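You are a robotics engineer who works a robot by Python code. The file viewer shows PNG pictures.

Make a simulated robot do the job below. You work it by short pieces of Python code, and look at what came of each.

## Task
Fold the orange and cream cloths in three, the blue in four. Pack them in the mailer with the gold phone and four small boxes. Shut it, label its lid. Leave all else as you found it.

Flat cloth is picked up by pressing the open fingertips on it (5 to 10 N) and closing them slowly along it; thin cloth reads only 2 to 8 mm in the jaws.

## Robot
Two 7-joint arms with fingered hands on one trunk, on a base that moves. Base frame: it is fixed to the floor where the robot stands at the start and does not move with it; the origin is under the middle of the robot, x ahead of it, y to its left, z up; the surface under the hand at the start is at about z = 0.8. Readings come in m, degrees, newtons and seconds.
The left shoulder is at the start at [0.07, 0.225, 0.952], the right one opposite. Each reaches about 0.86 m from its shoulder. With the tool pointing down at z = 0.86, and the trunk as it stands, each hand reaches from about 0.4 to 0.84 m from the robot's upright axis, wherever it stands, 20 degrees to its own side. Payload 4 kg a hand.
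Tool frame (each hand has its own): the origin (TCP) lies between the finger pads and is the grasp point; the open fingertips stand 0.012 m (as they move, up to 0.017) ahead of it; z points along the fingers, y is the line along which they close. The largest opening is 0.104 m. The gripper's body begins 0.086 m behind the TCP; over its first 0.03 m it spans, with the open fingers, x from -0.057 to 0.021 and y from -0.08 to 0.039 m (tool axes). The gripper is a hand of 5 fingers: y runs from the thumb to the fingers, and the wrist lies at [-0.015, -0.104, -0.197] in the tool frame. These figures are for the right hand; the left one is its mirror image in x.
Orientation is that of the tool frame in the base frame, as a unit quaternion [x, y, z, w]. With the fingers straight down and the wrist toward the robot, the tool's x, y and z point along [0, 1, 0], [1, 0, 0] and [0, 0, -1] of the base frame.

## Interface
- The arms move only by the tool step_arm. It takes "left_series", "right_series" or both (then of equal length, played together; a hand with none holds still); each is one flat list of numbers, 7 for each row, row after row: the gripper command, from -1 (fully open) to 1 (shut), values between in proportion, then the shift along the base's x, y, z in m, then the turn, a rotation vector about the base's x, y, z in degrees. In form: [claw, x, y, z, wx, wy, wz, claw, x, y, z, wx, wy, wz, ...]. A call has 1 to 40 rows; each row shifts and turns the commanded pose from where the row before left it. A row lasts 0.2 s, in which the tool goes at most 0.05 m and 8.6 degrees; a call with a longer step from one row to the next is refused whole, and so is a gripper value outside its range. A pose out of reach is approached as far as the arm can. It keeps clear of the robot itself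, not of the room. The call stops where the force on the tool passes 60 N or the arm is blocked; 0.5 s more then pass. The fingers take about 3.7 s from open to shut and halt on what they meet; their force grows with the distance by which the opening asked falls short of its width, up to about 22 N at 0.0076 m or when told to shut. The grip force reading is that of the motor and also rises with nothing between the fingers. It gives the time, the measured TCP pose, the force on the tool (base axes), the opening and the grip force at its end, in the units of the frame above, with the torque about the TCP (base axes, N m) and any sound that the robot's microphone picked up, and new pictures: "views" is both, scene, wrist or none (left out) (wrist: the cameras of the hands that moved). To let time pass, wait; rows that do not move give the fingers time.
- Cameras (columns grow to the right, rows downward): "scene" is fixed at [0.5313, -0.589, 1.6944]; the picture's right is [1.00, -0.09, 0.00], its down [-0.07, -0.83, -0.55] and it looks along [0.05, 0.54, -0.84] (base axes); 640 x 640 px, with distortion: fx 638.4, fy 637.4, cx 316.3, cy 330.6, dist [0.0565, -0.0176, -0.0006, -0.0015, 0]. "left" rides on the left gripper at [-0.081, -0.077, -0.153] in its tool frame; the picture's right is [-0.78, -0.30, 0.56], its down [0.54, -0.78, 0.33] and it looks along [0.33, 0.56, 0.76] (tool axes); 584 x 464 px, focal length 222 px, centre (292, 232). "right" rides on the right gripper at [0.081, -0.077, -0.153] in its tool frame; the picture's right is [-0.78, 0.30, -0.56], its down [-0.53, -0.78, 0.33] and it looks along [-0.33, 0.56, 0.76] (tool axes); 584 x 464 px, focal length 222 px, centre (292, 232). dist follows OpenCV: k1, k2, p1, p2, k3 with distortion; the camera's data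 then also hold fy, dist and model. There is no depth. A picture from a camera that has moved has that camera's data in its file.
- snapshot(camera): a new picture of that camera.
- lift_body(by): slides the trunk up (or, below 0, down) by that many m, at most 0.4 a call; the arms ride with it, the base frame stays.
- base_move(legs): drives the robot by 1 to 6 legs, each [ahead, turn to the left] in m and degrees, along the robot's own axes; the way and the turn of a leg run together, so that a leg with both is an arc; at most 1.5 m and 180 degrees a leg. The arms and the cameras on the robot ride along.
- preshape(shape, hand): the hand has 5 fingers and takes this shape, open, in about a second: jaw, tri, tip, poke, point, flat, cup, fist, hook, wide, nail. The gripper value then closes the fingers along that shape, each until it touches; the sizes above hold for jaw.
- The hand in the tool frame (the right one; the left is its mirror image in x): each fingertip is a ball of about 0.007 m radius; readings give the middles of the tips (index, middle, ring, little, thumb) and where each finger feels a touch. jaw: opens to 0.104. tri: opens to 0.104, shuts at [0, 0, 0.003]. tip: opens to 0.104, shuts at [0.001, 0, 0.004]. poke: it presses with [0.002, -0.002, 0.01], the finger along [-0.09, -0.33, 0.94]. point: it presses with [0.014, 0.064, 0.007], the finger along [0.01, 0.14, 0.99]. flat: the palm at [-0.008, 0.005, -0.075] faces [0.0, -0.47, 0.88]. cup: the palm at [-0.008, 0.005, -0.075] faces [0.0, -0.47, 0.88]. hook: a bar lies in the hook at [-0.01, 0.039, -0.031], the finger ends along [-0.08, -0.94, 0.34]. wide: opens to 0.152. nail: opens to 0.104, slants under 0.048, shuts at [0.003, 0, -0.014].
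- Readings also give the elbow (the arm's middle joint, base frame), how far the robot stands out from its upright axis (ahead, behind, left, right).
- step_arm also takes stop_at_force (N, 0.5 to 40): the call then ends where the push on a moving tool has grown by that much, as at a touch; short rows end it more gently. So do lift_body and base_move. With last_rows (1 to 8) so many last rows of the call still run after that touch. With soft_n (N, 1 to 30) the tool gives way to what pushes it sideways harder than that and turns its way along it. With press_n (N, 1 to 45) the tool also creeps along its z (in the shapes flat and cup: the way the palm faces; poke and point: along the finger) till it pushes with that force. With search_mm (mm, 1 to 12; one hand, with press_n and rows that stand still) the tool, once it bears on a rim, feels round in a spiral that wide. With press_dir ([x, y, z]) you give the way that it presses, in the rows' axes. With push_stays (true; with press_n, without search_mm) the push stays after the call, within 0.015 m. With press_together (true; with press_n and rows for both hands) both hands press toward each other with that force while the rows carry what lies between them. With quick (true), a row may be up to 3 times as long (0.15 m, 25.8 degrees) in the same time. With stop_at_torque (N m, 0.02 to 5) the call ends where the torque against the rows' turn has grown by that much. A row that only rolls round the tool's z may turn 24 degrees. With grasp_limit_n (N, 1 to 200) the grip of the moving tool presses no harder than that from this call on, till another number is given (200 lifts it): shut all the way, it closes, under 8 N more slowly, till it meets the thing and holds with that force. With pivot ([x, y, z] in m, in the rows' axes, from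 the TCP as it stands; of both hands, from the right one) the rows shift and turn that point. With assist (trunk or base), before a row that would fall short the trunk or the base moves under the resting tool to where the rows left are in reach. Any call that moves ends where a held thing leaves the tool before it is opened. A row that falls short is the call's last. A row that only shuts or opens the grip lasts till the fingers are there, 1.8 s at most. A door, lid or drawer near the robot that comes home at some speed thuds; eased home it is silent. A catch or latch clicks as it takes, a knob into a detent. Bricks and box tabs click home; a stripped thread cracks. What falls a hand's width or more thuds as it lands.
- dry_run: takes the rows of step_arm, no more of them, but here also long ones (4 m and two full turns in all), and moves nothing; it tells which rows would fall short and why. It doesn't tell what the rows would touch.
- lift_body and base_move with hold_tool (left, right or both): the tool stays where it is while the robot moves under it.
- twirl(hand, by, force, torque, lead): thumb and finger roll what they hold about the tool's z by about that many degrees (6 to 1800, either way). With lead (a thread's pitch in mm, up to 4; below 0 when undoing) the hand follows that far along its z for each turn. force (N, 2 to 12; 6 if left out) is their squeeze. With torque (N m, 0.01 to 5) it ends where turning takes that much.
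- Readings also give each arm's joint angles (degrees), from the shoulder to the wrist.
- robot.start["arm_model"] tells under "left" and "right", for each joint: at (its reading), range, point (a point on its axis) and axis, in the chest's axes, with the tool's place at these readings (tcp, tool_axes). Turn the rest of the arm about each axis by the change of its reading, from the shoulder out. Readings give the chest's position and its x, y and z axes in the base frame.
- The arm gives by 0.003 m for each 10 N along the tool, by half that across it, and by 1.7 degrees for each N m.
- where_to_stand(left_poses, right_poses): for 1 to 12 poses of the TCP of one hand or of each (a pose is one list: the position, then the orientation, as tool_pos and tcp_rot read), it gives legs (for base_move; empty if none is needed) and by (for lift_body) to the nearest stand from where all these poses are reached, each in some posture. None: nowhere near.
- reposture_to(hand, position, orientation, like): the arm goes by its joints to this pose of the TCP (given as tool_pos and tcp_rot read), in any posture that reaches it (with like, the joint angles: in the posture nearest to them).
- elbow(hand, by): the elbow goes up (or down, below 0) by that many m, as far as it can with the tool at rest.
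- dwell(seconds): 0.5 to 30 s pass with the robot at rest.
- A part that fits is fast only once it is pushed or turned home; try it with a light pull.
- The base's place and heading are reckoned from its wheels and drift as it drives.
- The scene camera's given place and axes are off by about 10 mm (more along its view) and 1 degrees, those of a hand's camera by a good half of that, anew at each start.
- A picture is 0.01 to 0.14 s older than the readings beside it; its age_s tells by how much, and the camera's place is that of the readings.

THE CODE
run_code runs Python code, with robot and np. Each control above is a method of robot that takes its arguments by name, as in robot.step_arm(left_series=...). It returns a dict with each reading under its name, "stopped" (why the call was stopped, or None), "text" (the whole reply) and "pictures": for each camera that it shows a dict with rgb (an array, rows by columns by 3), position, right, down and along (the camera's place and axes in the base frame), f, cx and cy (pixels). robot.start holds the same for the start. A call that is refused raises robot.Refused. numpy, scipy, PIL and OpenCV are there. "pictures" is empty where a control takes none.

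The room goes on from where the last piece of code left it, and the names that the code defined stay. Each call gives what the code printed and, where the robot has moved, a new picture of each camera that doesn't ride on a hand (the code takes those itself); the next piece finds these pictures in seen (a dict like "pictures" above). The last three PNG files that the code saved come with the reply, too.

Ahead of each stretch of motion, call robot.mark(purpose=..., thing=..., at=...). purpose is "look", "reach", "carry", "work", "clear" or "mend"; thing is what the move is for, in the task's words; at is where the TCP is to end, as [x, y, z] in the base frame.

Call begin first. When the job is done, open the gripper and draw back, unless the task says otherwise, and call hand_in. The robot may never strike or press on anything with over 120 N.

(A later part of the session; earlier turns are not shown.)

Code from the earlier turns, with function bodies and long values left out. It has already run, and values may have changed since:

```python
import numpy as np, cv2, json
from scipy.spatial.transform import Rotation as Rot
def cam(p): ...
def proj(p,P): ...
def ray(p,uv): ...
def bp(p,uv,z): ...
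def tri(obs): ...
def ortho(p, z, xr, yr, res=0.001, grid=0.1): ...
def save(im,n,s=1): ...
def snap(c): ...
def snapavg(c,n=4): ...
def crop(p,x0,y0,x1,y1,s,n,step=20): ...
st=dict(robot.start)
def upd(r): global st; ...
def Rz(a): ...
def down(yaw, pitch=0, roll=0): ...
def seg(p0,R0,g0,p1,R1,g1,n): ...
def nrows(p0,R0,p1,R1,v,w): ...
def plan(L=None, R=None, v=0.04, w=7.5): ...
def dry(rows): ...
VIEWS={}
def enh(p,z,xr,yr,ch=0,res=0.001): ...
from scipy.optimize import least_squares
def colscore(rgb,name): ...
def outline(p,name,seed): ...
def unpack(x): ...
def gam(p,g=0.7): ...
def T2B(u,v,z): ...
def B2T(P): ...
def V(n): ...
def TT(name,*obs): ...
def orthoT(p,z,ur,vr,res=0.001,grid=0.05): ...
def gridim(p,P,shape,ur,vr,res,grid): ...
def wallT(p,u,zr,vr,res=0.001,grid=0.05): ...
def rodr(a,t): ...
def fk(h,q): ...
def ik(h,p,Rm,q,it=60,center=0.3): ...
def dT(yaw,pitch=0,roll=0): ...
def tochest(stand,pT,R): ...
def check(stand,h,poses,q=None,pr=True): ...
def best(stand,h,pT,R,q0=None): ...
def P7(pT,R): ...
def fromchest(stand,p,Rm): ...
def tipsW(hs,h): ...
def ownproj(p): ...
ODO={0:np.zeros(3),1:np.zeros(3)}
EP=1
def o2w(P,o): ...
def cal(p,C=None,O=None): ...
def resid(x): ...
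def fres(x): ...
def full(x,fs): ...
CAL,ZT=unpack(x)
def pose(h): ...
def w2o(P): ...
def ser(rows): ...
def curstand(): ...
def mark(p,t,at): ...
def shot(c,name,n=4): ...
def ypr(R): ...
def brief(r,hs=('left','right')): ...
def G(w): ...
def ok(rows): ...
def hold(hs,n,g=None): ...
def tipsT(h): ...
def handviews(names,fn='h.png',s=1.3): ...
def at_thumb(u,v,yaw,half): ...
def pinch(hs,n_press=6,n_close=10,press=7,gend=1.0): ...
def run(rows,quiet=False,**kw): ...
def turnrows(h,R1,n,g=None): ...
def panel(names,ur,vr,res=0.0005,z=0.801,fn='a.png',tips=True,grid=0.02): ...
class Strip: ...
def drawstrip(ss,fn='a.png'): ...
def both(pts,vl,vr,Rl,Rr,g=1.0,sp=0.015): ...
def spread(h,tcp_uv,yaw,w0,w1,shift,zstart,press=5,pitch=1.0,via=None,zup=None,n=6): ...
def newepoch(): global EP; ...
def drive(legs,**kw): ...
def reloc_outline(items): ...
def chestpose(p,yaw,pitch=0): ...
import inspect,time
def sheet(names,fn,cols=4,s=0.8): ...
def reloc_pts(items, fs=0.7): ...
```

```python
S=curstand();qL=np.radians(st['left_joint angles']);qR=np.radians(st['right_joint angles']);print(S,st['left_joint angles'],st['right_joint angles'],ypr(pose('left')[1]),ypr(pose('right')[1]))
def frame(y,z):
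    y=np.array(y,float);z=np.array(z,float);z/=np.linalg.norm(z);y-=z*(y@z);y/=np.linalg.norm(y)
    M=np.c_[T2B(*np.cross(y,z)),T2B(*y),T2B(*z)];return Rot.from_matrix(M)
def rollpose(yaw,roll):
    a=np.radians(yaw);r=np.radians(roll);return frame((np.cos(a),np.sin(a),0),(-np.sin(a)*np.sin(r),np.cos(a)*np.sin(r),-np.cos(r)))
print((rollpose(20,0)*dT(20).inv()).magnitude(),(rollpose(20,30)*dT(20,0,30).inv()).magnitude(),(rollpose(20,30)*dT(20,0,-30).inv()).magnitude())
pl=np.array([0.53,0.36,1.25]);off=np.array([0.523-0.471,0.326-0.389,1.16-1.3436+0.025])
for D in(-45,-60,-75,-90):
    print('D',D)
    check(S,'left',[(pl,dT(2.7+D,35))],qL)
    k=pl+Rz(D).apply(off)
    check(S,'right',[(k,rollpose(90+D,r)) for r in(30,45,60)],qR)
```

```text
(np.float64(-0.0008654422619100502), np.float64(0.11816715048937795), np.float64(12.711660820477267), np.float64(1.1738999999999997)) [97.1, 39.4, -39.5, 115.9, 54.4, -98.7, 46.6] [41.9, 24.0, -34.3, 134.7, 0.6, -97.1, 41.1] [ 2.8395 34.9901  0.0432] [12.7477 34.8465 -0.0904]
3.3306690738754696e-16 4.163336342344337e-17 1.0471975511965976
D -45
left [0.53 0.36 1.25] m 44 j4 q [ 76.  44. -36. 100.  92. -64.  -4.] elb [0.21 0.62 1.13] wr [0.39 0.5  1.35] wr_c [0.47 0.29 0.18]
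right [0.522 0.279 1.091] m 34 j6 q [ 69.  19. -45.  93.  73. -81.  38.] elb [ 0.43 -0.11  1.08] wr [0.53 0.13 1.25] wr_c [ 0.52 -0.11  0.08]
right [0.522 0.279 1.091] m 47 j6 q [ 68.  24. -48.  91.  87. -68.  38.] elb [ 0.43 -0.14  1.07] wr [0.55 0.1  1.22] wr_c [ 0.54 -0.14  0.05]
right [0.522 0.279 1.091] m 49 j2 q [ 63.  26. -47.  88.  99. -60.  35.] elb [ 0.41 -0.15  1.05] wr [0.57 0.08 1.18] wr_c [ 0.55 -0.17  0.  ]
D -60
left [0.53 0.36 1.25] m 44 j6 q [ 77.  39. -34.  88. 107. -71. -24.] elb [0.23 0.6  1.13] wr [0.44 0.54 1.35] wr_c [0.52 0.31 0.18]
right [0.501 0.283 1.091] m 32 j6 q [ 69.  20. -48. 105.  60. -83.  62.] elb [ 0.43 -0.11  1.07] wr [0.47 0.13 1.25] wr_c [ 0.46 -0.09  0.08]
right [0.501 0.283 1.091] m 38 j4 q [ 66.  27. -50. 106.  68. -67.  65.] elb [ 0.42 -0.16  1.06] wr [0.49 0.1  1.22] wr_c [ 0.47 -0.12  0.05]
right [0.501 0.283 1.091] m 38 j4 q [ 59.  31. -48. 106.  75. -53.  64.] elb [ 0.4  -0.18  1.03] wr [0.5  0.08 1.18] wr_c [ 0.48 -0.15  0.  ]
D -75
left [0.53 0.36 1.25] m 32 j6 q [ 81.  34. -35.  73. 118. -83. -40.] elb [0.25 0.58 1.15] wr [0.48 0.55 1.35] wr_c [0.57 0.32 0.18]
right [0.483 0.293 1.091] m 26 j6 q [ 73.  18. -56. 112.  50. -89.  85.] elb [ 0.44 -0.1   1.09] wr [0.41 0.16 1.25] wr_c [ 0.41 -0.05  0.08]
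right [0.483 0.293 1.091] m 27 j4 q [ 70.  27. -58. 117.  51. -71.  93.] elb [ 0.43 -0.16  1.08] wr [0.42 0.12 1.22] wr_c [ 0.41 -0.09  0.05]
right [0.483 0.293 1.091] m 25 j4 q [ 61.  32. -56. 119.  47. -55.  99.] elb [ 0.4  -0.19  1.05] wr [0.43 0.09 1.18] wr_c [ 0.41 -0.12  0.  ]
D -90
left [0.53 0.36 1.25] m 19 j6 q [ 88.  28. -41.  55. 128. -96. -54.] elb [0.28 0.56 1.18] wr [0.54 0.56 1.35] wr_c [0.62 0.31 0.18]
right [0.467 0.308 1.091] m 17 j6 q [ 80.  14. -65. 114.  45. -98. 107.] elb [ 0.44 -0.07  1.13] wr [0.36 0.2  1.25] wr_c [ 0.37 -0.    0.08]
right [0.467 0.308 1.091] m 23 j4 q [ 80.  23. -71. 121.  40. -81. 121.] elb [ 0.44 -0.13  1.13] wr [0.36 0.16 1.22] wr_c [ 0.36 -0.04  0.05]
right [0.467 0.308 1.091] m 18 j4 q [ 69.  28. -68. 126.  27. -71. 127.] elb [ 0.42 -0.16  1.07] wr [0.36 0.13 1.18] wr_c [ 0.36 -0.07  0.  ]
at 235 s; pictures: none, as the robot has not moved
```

```python
k=pl+Rz(-50).apply(off);print(k)
Rr=dT(40,0,50);zr=B2T(Rr.apply([0,0,1]))
mark('reach','cream cloth',T2B(*k))
rows=plan(L=[(T2B(*pl),dT(-47,35),1.0)],R=[(T2B(*(k-0.075*zr)),Rr,G(0.044))],v=0.02,w=5.5)
if ok(rows):
    run(rows);time.sleep(3.4)
    shot('scene','s2',3);shot('left','c7',3);shot('right','c7r',3);handviews(['c7','c7r'],'a.png',1.6);crop(VIEWS['s2'],220,0,460,320,4,'b.png')
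```

```text
[0.5152 0.2797 1.0914]
t 239.0 stopped: None
  left uvz [0.5314 0.3608 1.2493] ypr [-46.9  35.3  -0. ] F [-1.1 -3.4  1. ] w 0.0 gf 21.9 J [ 72  38 -28  97  92 -70 -10] elb [0.23 0.6  1.11]
  right uvz [0.5514 0.2361 1.1407] ypr [40.  -0.2 50. ] F [ 0.3 -1.1 -1. ] w 0.0426 gf 0.0 J [ 60  13 -20  90  74 -89  38] elb [ 0.41 -0.09  1.03]
  | stops so far: 1
at 242 s; pictures: scene, a.png, b.png
```

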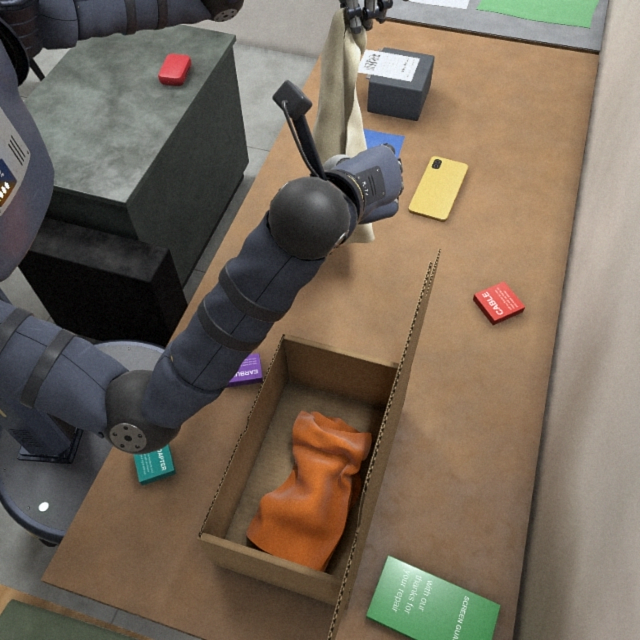

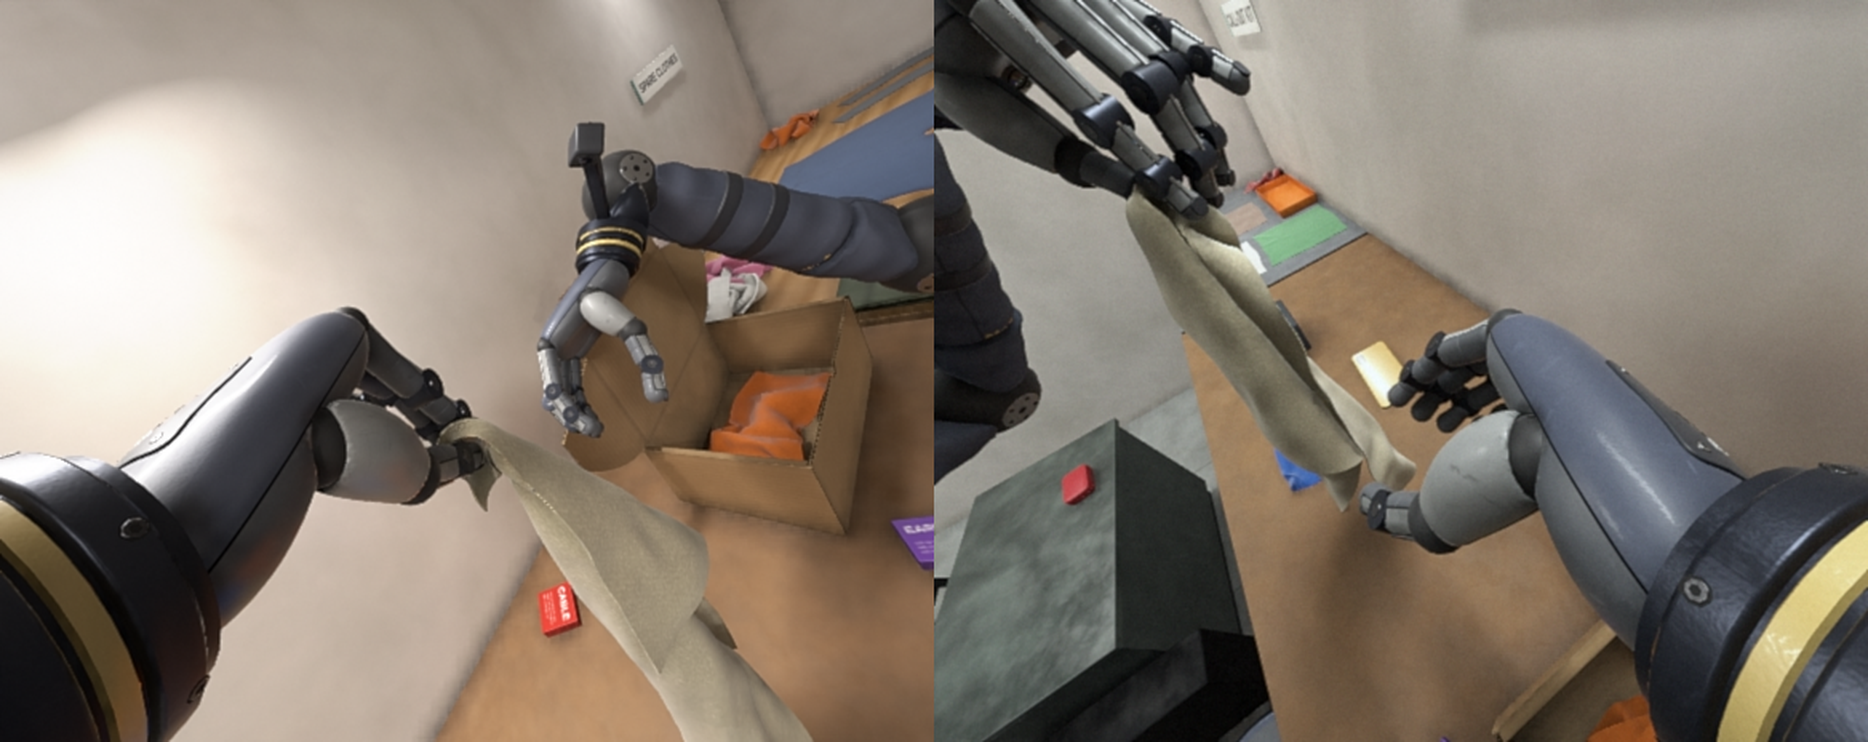

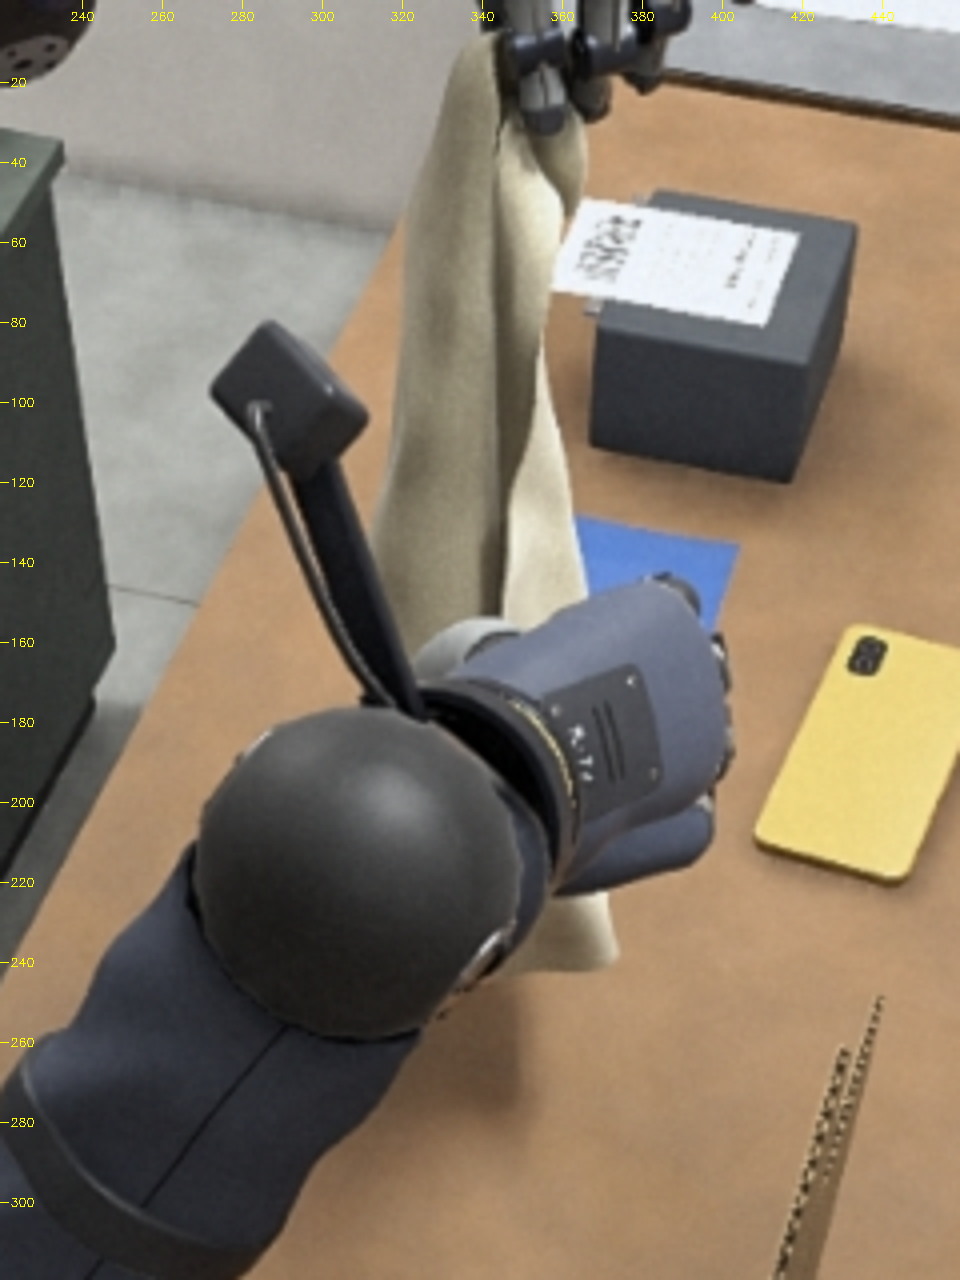

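```python
shot('left','c7',3);shot('right','c7r',3)
crop(VIEWS['c7r'],170,180,330,340,7,'a.png');crop(VIEWS['c7'],340,270,500,440,7,'b.png')
print(proj(V('c7r'),[T2B(*(k-[0,0,0.025]))]),proj(V('c7'),[T2B(*(k-[0,0,0.025]))]))
```

```text
[[259.859  298.3315]] [[428.625  322.9108]]
at 242 s; pictures: a.png, b.png
```

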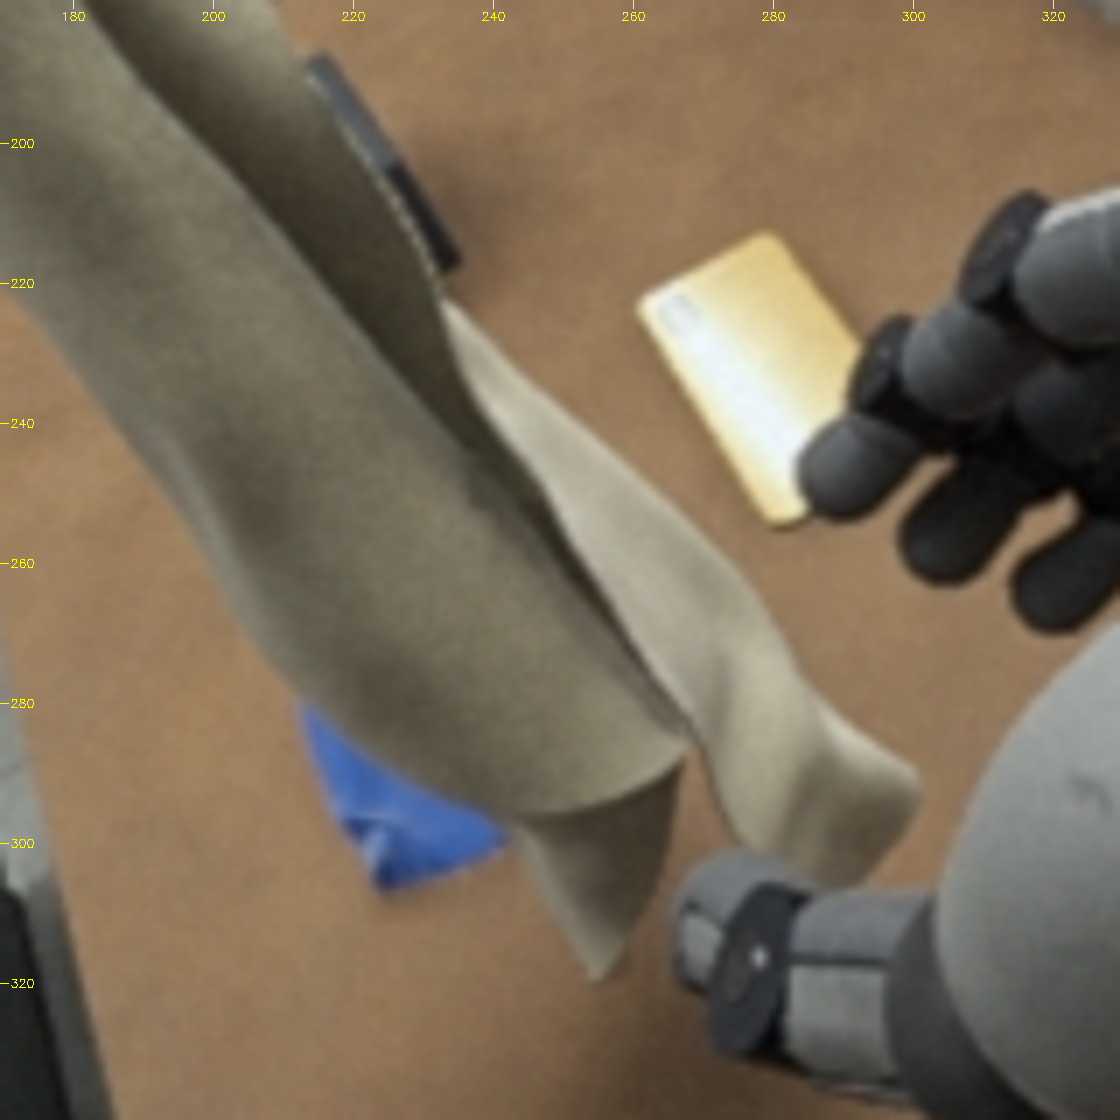

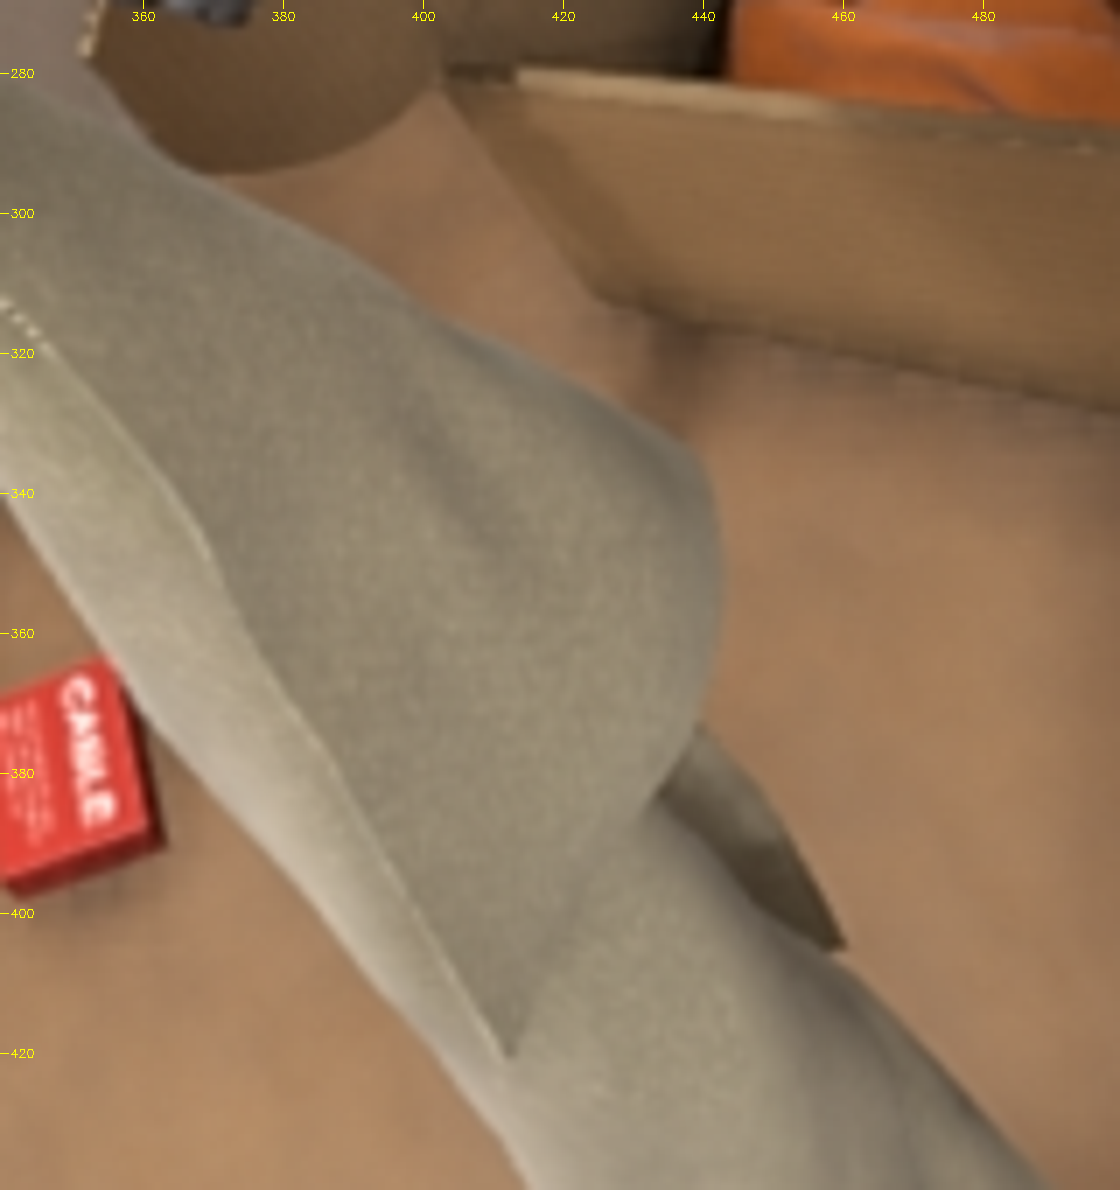

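```python
def moved(name,hand,frm,to):
    # the view 'name' as if the thing held in 'hand' had stood at pose 'to' instead of 'frm'
    p=dict(V(name));dR=to[1]*frm[1].inv()
    p['position']=to[0]+dR.apply(np.array(p['position'])-frm[0])
    for a in('right','down','along'): p[a]=dR.apply(np.array(p[a]))
    return p
print([k_ for k_ in V('s1').keys()])
f0=VIEWS['c6']['tcp'];f1=VIEWS['c7']['tcp']
s1m=moved('s1','left',f0,f1)
pin=B2T(f1[0]);PT={}
for nm,obs in[('k1',[(s1m,(342,104)),(V('c7r'),(268,286))]),('k3',[(s1m,(287,199)),(V('c7r'),(255,320))]),('k1b',[(s1m,(273,44)),(V('c7'),(412,420))]),('k2',[(s1m,(338,180)),(V('c7'),(460,405))]),('k2f',[(s1m,(353,162)),(V('c7r'),(301,291))])]:
    X,e=tri(obs);PT[nm]=B2T(X);print(nm,PT[nm].round(3),np.round(e,4),'dist',np.linalg.norm(PT[nm]-pin).round(3))
print(np.linalg.norm(PT['k1']-PT['k1b']),np.linalg.norm(PT['k1']-PT['k3']),np.linalg.norm(PT['k2']-PT['k3']))
crop(VIEWS['c7r'],90,90,250,250,7,'a.png');crop(VIEWS['c7'],250,230,400,380,7,'b.png')
```

```text
['position', 'right', 'down', 'along', 'f', 'cx', 'cy', 'fy', 'dist', 'model', 'age_s', 'rgb', 'ep', 'hands']
k1 [0.531 0.298 1.048] [0.0008 0.0008] dist 0.211
k3 [0.47  0.363 0.859] [0.006 0.006] dist 0.395
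k1b [0.482 0.385 1.101] [0.0012 0.0012] dist 0.158
k2 [0.533 0.308 0.904] [0.0016 0.0016] dist 0.349
k2f [0.578 0.338 0.898] [0.0039 0.0039] dist 0.356
0.11287865498558503 0.20924026989090616 0.09500787841424849
at 242 s; pictures: a.png, b.png
```

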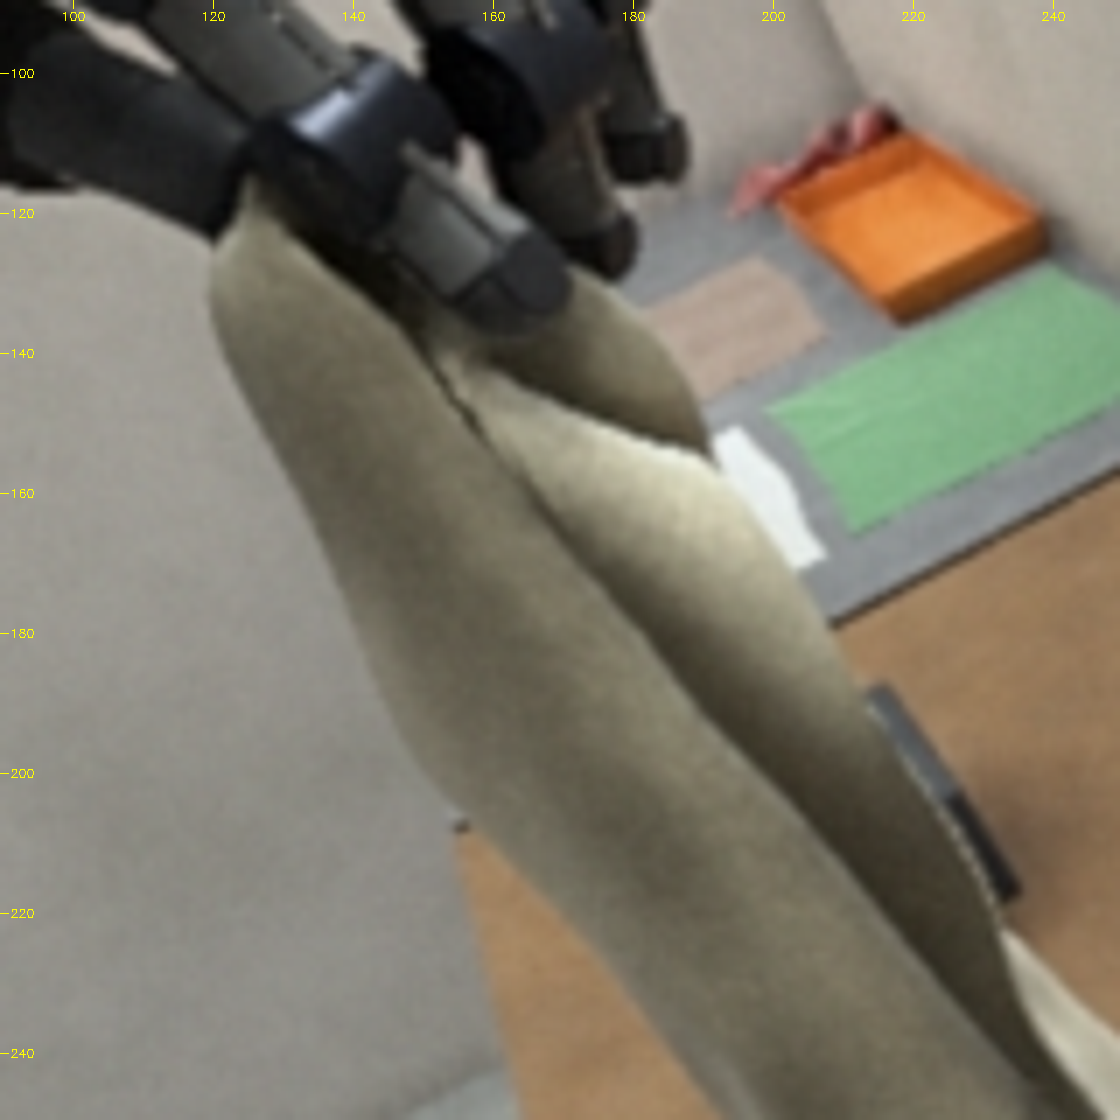

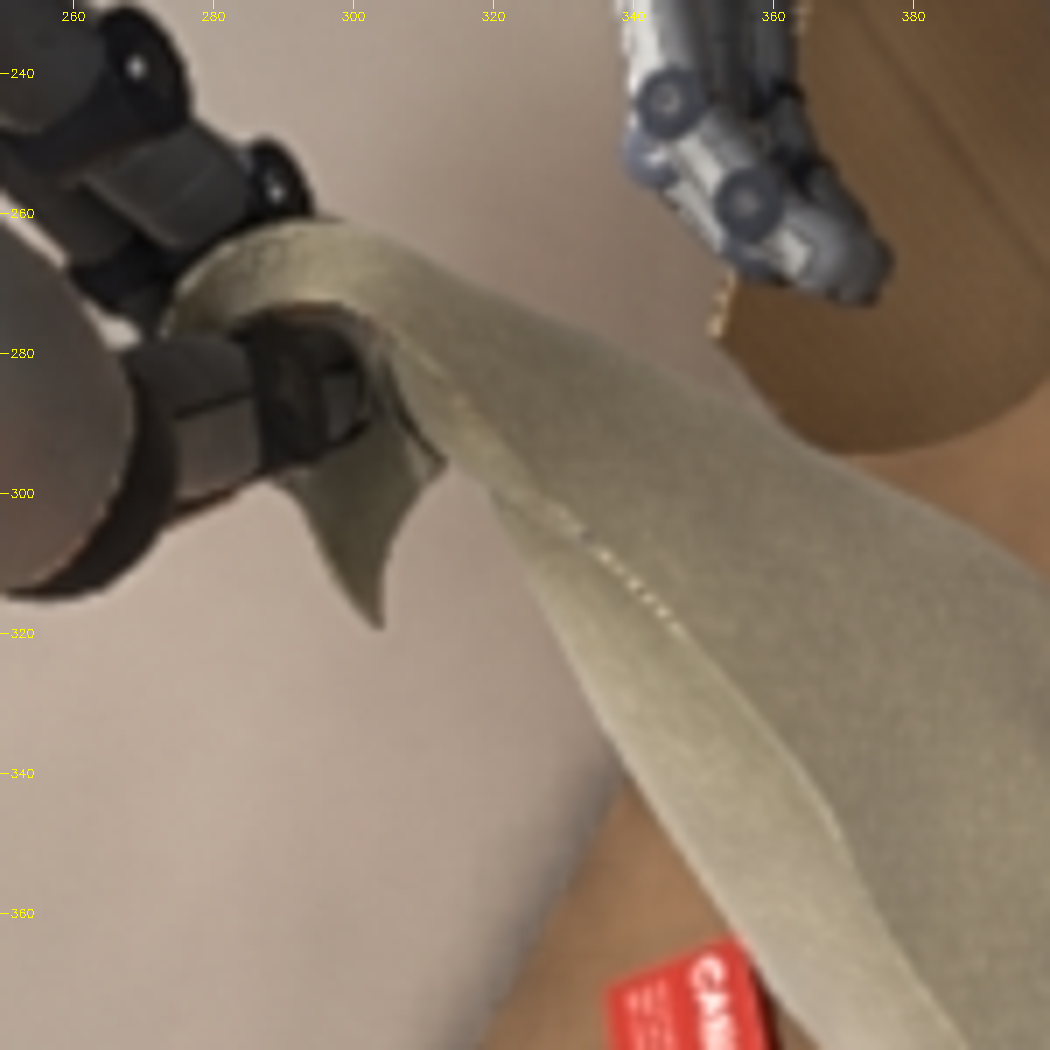

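```python
S=curstand();qL=np.radians(st['left_joint angles']);qR=np.radians(st['right_joint angles'])
o1=PT['k1b']-pin
def pathq(h,p0,R0,p1,R1,q,n=10):
    from scipy.spatial.transform import Slerp
    sl=Slerp([0,1],Rot.concatenate([R0,R1]));w=99
    for t in np.linspace(0,1,n+1)[1:]:
        p,Rm=tochest(S,p0+(p1-p0)*t,sl(t));q,err,mg,P=ik(h,p,Rm,q,it=25);w=min(w,mg.min() if err<0.002 else -err*1000)
    return w,q,P
pl0=B2T(pose('left')[0]);Rl0=pose('left')[1];pr0=B2T(pose('right')[0]);Rr0=pose('right')[1]
for pos in[(0.53,0.40,1.24),(0.50,0.50,1.24),(0.56,0.5,1.24),(0.45,0.55,1.24)]:
    for yaw in(60,80,100):
        s=''
        for pit in(10,35):
            w,q,P=pathq('left',pl0,Rl0,np.array(pos),dT(yaw,pit),qL);s+=' | pit %d m %.0f q %s'%(pit,w,np.degrees(q).round().astype(int))
        k=np.array(pos)+Rz(yaw+47).apply(o1)+[0,0,0.02];n=170+yaw+47-360
        w,q,P=pathq('right',pr0,Rr0,k,dT(n,0,55),qR)
        print(pos,yaw,s,' || R n',n,'m %.0f'%w,np.degrees(q).round().astype(int))
```

```text
(0.53, 0.4, 1.24) 60  | pit 10 m 17 q [ 139   19 -117   86   90  -98   99] | pit 35 m 14 q [ 142   12 -124   99   74 -101  114]  || R n -83 m -162 [  97  -23  -91   66   43 -115  172]
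(0.53, 0.4, 1.24) 80  | pit 10 m 10 q [ 140    8 -126   73  100 -105  109] | pit 35 m 6 q [ 141   -1 -132   81   88 -109  117]  || R n -63 m -48 [  94  -10  -87   84   34 -115  171]
(0.53, 0.4, 1.24) 100  | pit 10 m 0 q [ 136   -1 -133   57  109 -115  117] | pit 35 m -21 q [ 135  -13 -145   59  102 -115  115]  || R n -43 m 8 [  84    0  -77   96   20 -107  151]
(0.5, 0.5, 1.24) 60  | pit 10 m 16 q [ 139   35 -116   93   82  -99   92] | pit 35 m 12 q [ 141   32 -122  109   62 -103  107]  || R n -83 m -236 [  96  -23  -88   40   36 -115  172]
(0.5, 0.5, 1.24) 80  | pit 10 m 11 q [ 141   24 -126   83   91 -104  105] | pit 35 m 7 q [ 143   16 -133   94   78 -108  116]  || R n -63 m -104 [  92  -23  -84   59   27 -115  165]
(0.5, 0.5, 1.24) 100  | pit 10 m 4 q [ 140   15 -134   70  101 -111  115] | pit 35 m -2 q [ 139    5 -142   76   91 -115  119]  || R n -43 m 5 [  87  -18  -80   75   20 -103  153]
(0.56, 0.5, 1.24) 60  | pit 10 m 19 q [ 132   28 -113   79   78  -96   87] | pit 35 m 15 q [ 133   27 -118   95   57 -100  102]  || R n -83 m -234 [  93  -23  -85   36   28 -115  170]
(0.56, 0.5, 1.24) 80  | pit 10 m 12 q [ 133   17 -123   66   87 -103   98] | pit 35 m 8 q [ 134   12 -130   78   72 -107  109]  || R n -63 m -110 [  90  -23  -82   48   21 -107  159]
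(0.56, 0.5, 1.24) 100  | pit 10 m 2 q [ 129    7 -130   48   95 -113  105] | pit 35 m -9 q [ 128    0 -138   54   82 -115  108]  || R n -43 m 6 [ 87 -17 -78  65  19 -94 148]
(0.45, 0.55, 1.24) 60  | pit 10 m 14 q [ 142   47 -115  102   78 -101   89] | pit 35 m 10 q [ 143   46 -120  119   56 -105  102]  || R n -83 m -340 [  96  -23  -89   37   38 -115  172]
(0.45, 0.55, 1.24) 80  | pit 10 m 9 q [ 146   36 -126   94   87 -106  104] | pit 35 m 6 q [ 148   28 -134  106   73 -109  116]  || R n -63 m -253 [  95  -23  -87   52   32 -115  169]
(0.45, 0.55, 1.24) 100  | pit 10 m 4 q [ 145   26 -135   83   98 -111  116] | pit 35 m 0 q [ 145   15 -143   90   88 -115  122]  || R n -43 m -91 [  90  -23  -83   66   24 -104  157]
at 242 s; pictures: none, as the robot has not moved
```

```python
pl=np.array([0.50,0.37,1.29]);D=57
k=pl+Rz(D).apply(PT['k2']-pin)+[0,0,0.022];print(k)
Rr=dT(2,0,52);zr=B2T(Rr.apply([0,0,1]))
print(pathq('left',pl0,Rl0,pl,dT(-47+D,35),qL)[0],pathq('right',pr0,Rr0,k,Rr,qR)[0])
mark('reach','cream cloth',T2B(*k))
rows=plan(L=[(T2B(*pl),dT(-47+D,35),1.0)],R=[(T2B(*(k-0.075*zr)),Rr,G(0.044))],v=0.02,w=4.5)
if ok(rows):
    run(rows);time.sleep(3.4)
    shot('scene','s3',3);shot('left','c8',3);shot('right','c8r',3);handviews(['c8','c8r'],'a.png',1.6);crop(VIEWS['c8r'],170,170,350,350,6,'b.png')
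    print(proj(V('c8r'),[T2B(*(k-[0,0,0.022]))]),proj(V('c8'),[T2B(*(k-[0,0,0.022]))]))
```

```text
[0.5449 0.3428 0.9666]
24.24219867577259 39.70330153808723
t 244.9 stopped: None
  left uvz [0.4988 0.3701 1.2896] ypr [ 9.8 34.8  0.1] F [ 1.6 -1.8 -2.3] w 0.0 gf 22.2 J [  92   35  -46  120   42 -102   55] elb [0.25 0.59 1.2 ]
  right uvz [0.5468 0.2842 1.0132] ypr [ 1.5 -0.4 52.3] F [-2.3 -0.2  0.5] w 0.0426 gf 0.1 J [ 37  12 -34 112  25 -74  78] elb [ 0.33 -0.09  0.92]
  | stops so far: 1
[[259.2661 298.1056]] [[457.5002 400.5976]]
at 246 s; pictures: scene, a.png, b.png
```

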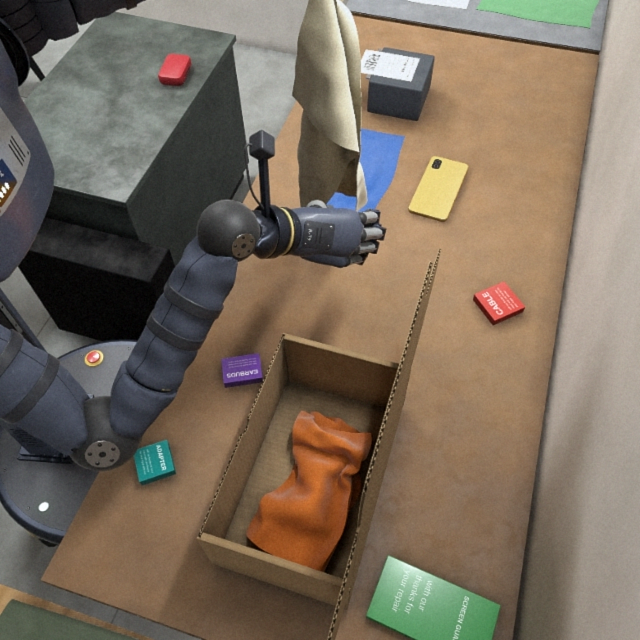

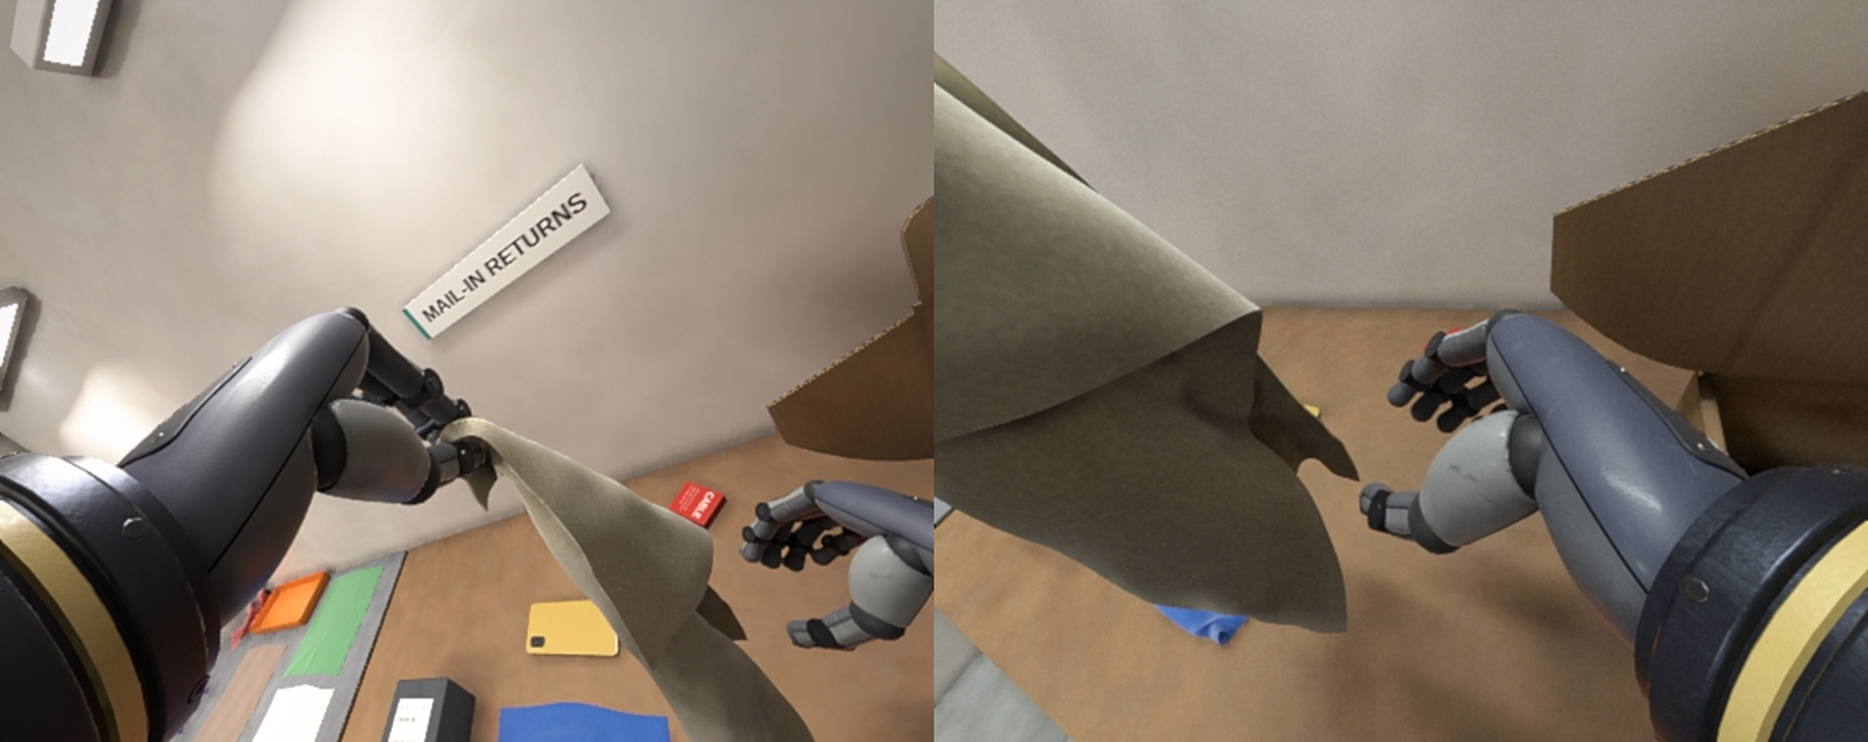

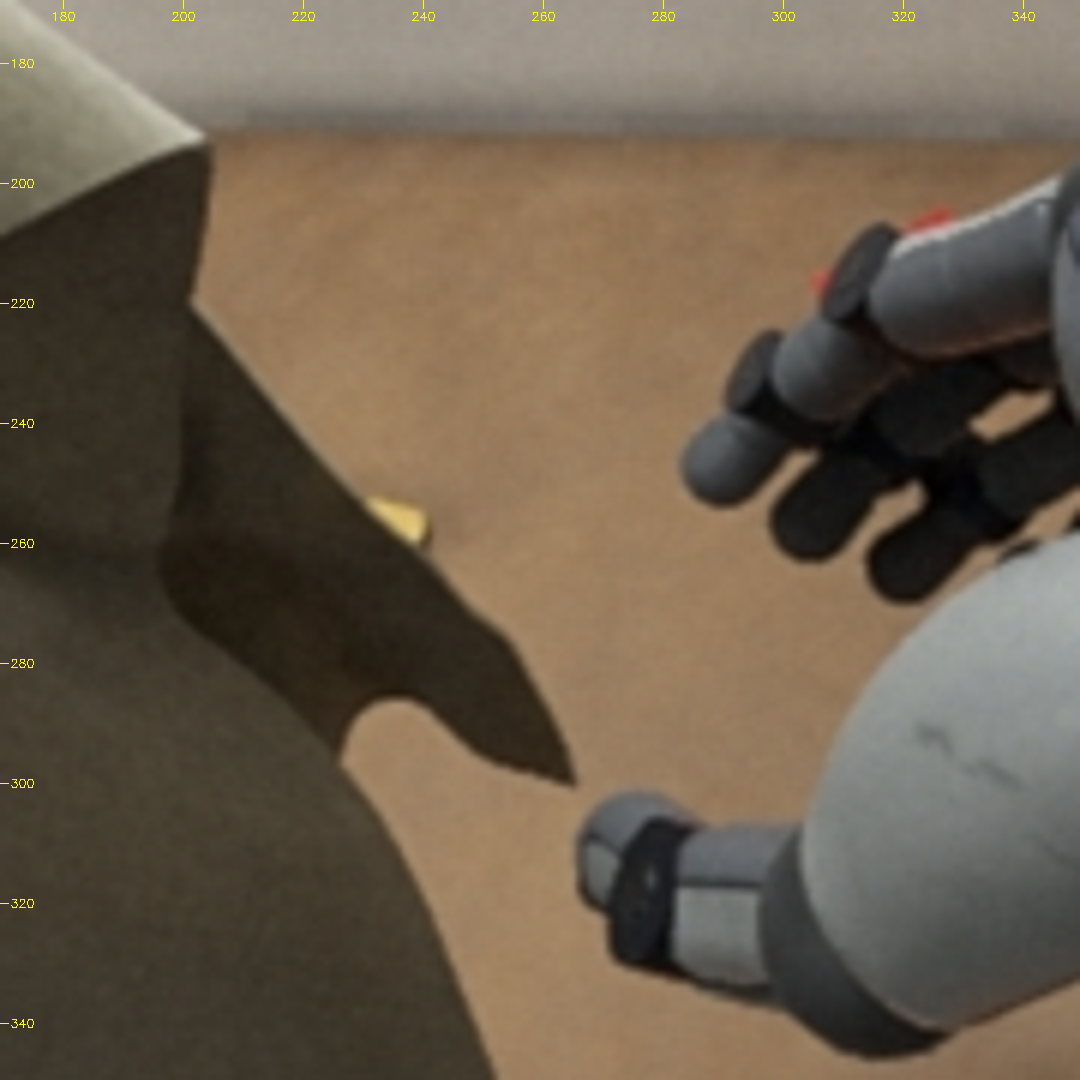

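```python
shot('scene','s3',3);shot('left','c8',3);shot('right','c8r',3)
crop(VIEWS['c8'],410,330,510,430,9,'a.png');crop(VIEWS['c8r'],190,210,290,310,9,'b.png');crop(VIEWS['s3'],320,130,400,230,9,'c.png')
```

```text
at 246 s; pictures: a.png, b.png, c.png
```

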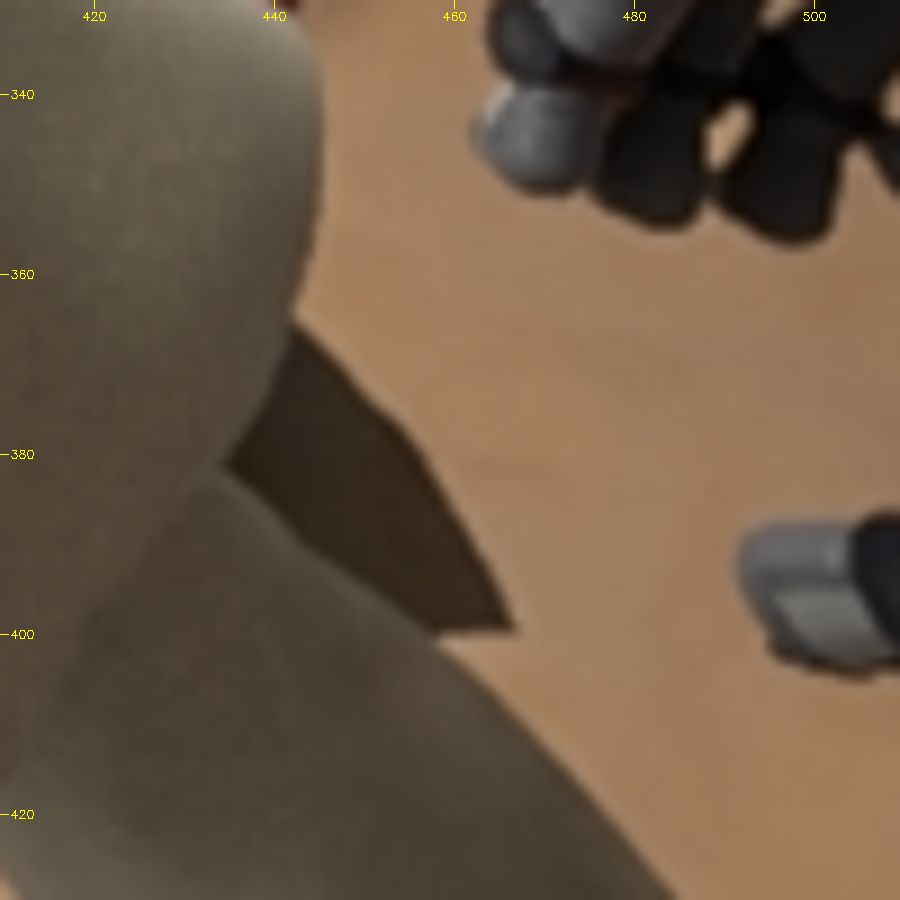

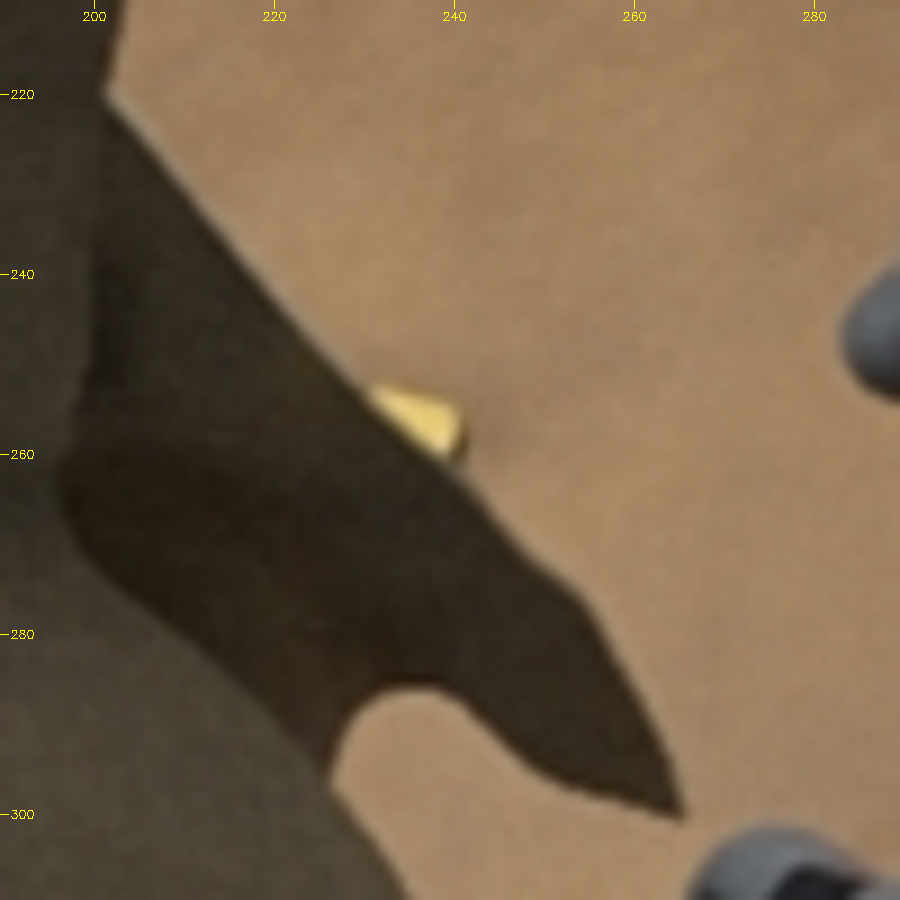

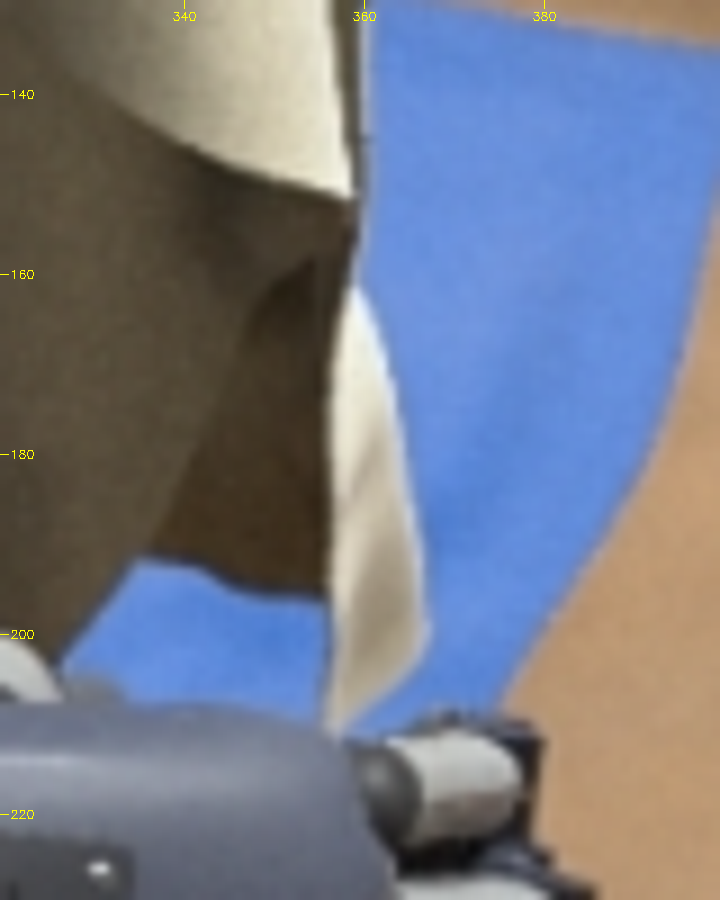

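```python
k2=TT('k2',('c8',(467,399.7)),('c8r',(265.7,300.6)))
kk=TT('kink',('c8',(454,376.5)),('c8r',(254,276)),('s3',(367,200)))
print(proj(V('s3'),[T2B(*k2)]))
for z in(0.96,0.98,1.0,1.03):
    for v in(0.325,0.335,0.345,0.355):
        P=T2B(0.545,v,z);print(z,v,proj(V('s3'),[P])[0].round(1),proj(V('c8r'),[P])[0].round(1),proj(V('c8'),[P])[0].round(1))
save(gam(VIEWS['c8r'],0.45)['rgb'][210:310,190:290] if isinstance(gam(VIEWS['c8r'],0.45),dict) else gam(VIEWS['c8r'],0.45)[210:310,190:290],'a.png',9)
```

```text
k2 [0.5414 0.329  0.953 ] [0.0001 0.0001]
kink [0.5558 0.3325 0.99  ] [0.005  0.0042 0.007 ]
[[352.1553 219.1455]]
0.96 0.325 [353.8 218.4] [267.9 295.6] [467.2 394.1]
0.96 0.335 [355.7 213.7] [260.1 293.7] [459.2 394.8]
0.96 0.345 [357.5 209.1] [252.6 291.9] [451.5 395.5]
0.96 0.355 [359.3 204.5] [245.3 290.2] [444.  396.2]
0.98 0.325 [354.3 209.1] [261.2 287.4] [461.6 386.9]
0.98 0.335 [356.1 204.4] [253.  285.5] [453.6 387.8]
0.98 0.345 [358.  199.8] [245.1 283.8] [445.7 388.6]
0.98 0.355 [359.8 195.2] [237.5 282.1] [438.1 389.4]
1.0 0.325 [354.7 199.5] [253.6 278. ] [455.8 379.5]
1.0 0.335 [356.6 194.8] [245.  276.2] [447.6 380.5]
1.0 0.345 [358.5 190.1] [236.7 274.5] [439.7 381.4]
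1.0 0.355 [360.4 185.5] [228.8 272.9] [432.1 382.3]
1.03 0.325 [355.4 184.4] [240.  261.3] [446.5 367.7]
1.03 0.335 [357.4 179.6] [230.7 259.7] [438.3 368.9]
1.03 0.345 [359.3 174.9] [221.8 258.1] [430.3 370.1]
1.03 0.355 [361.2 170.2] [213.3 256.6] [422.6 371.2]
at 246 s; pictures: a.png
```

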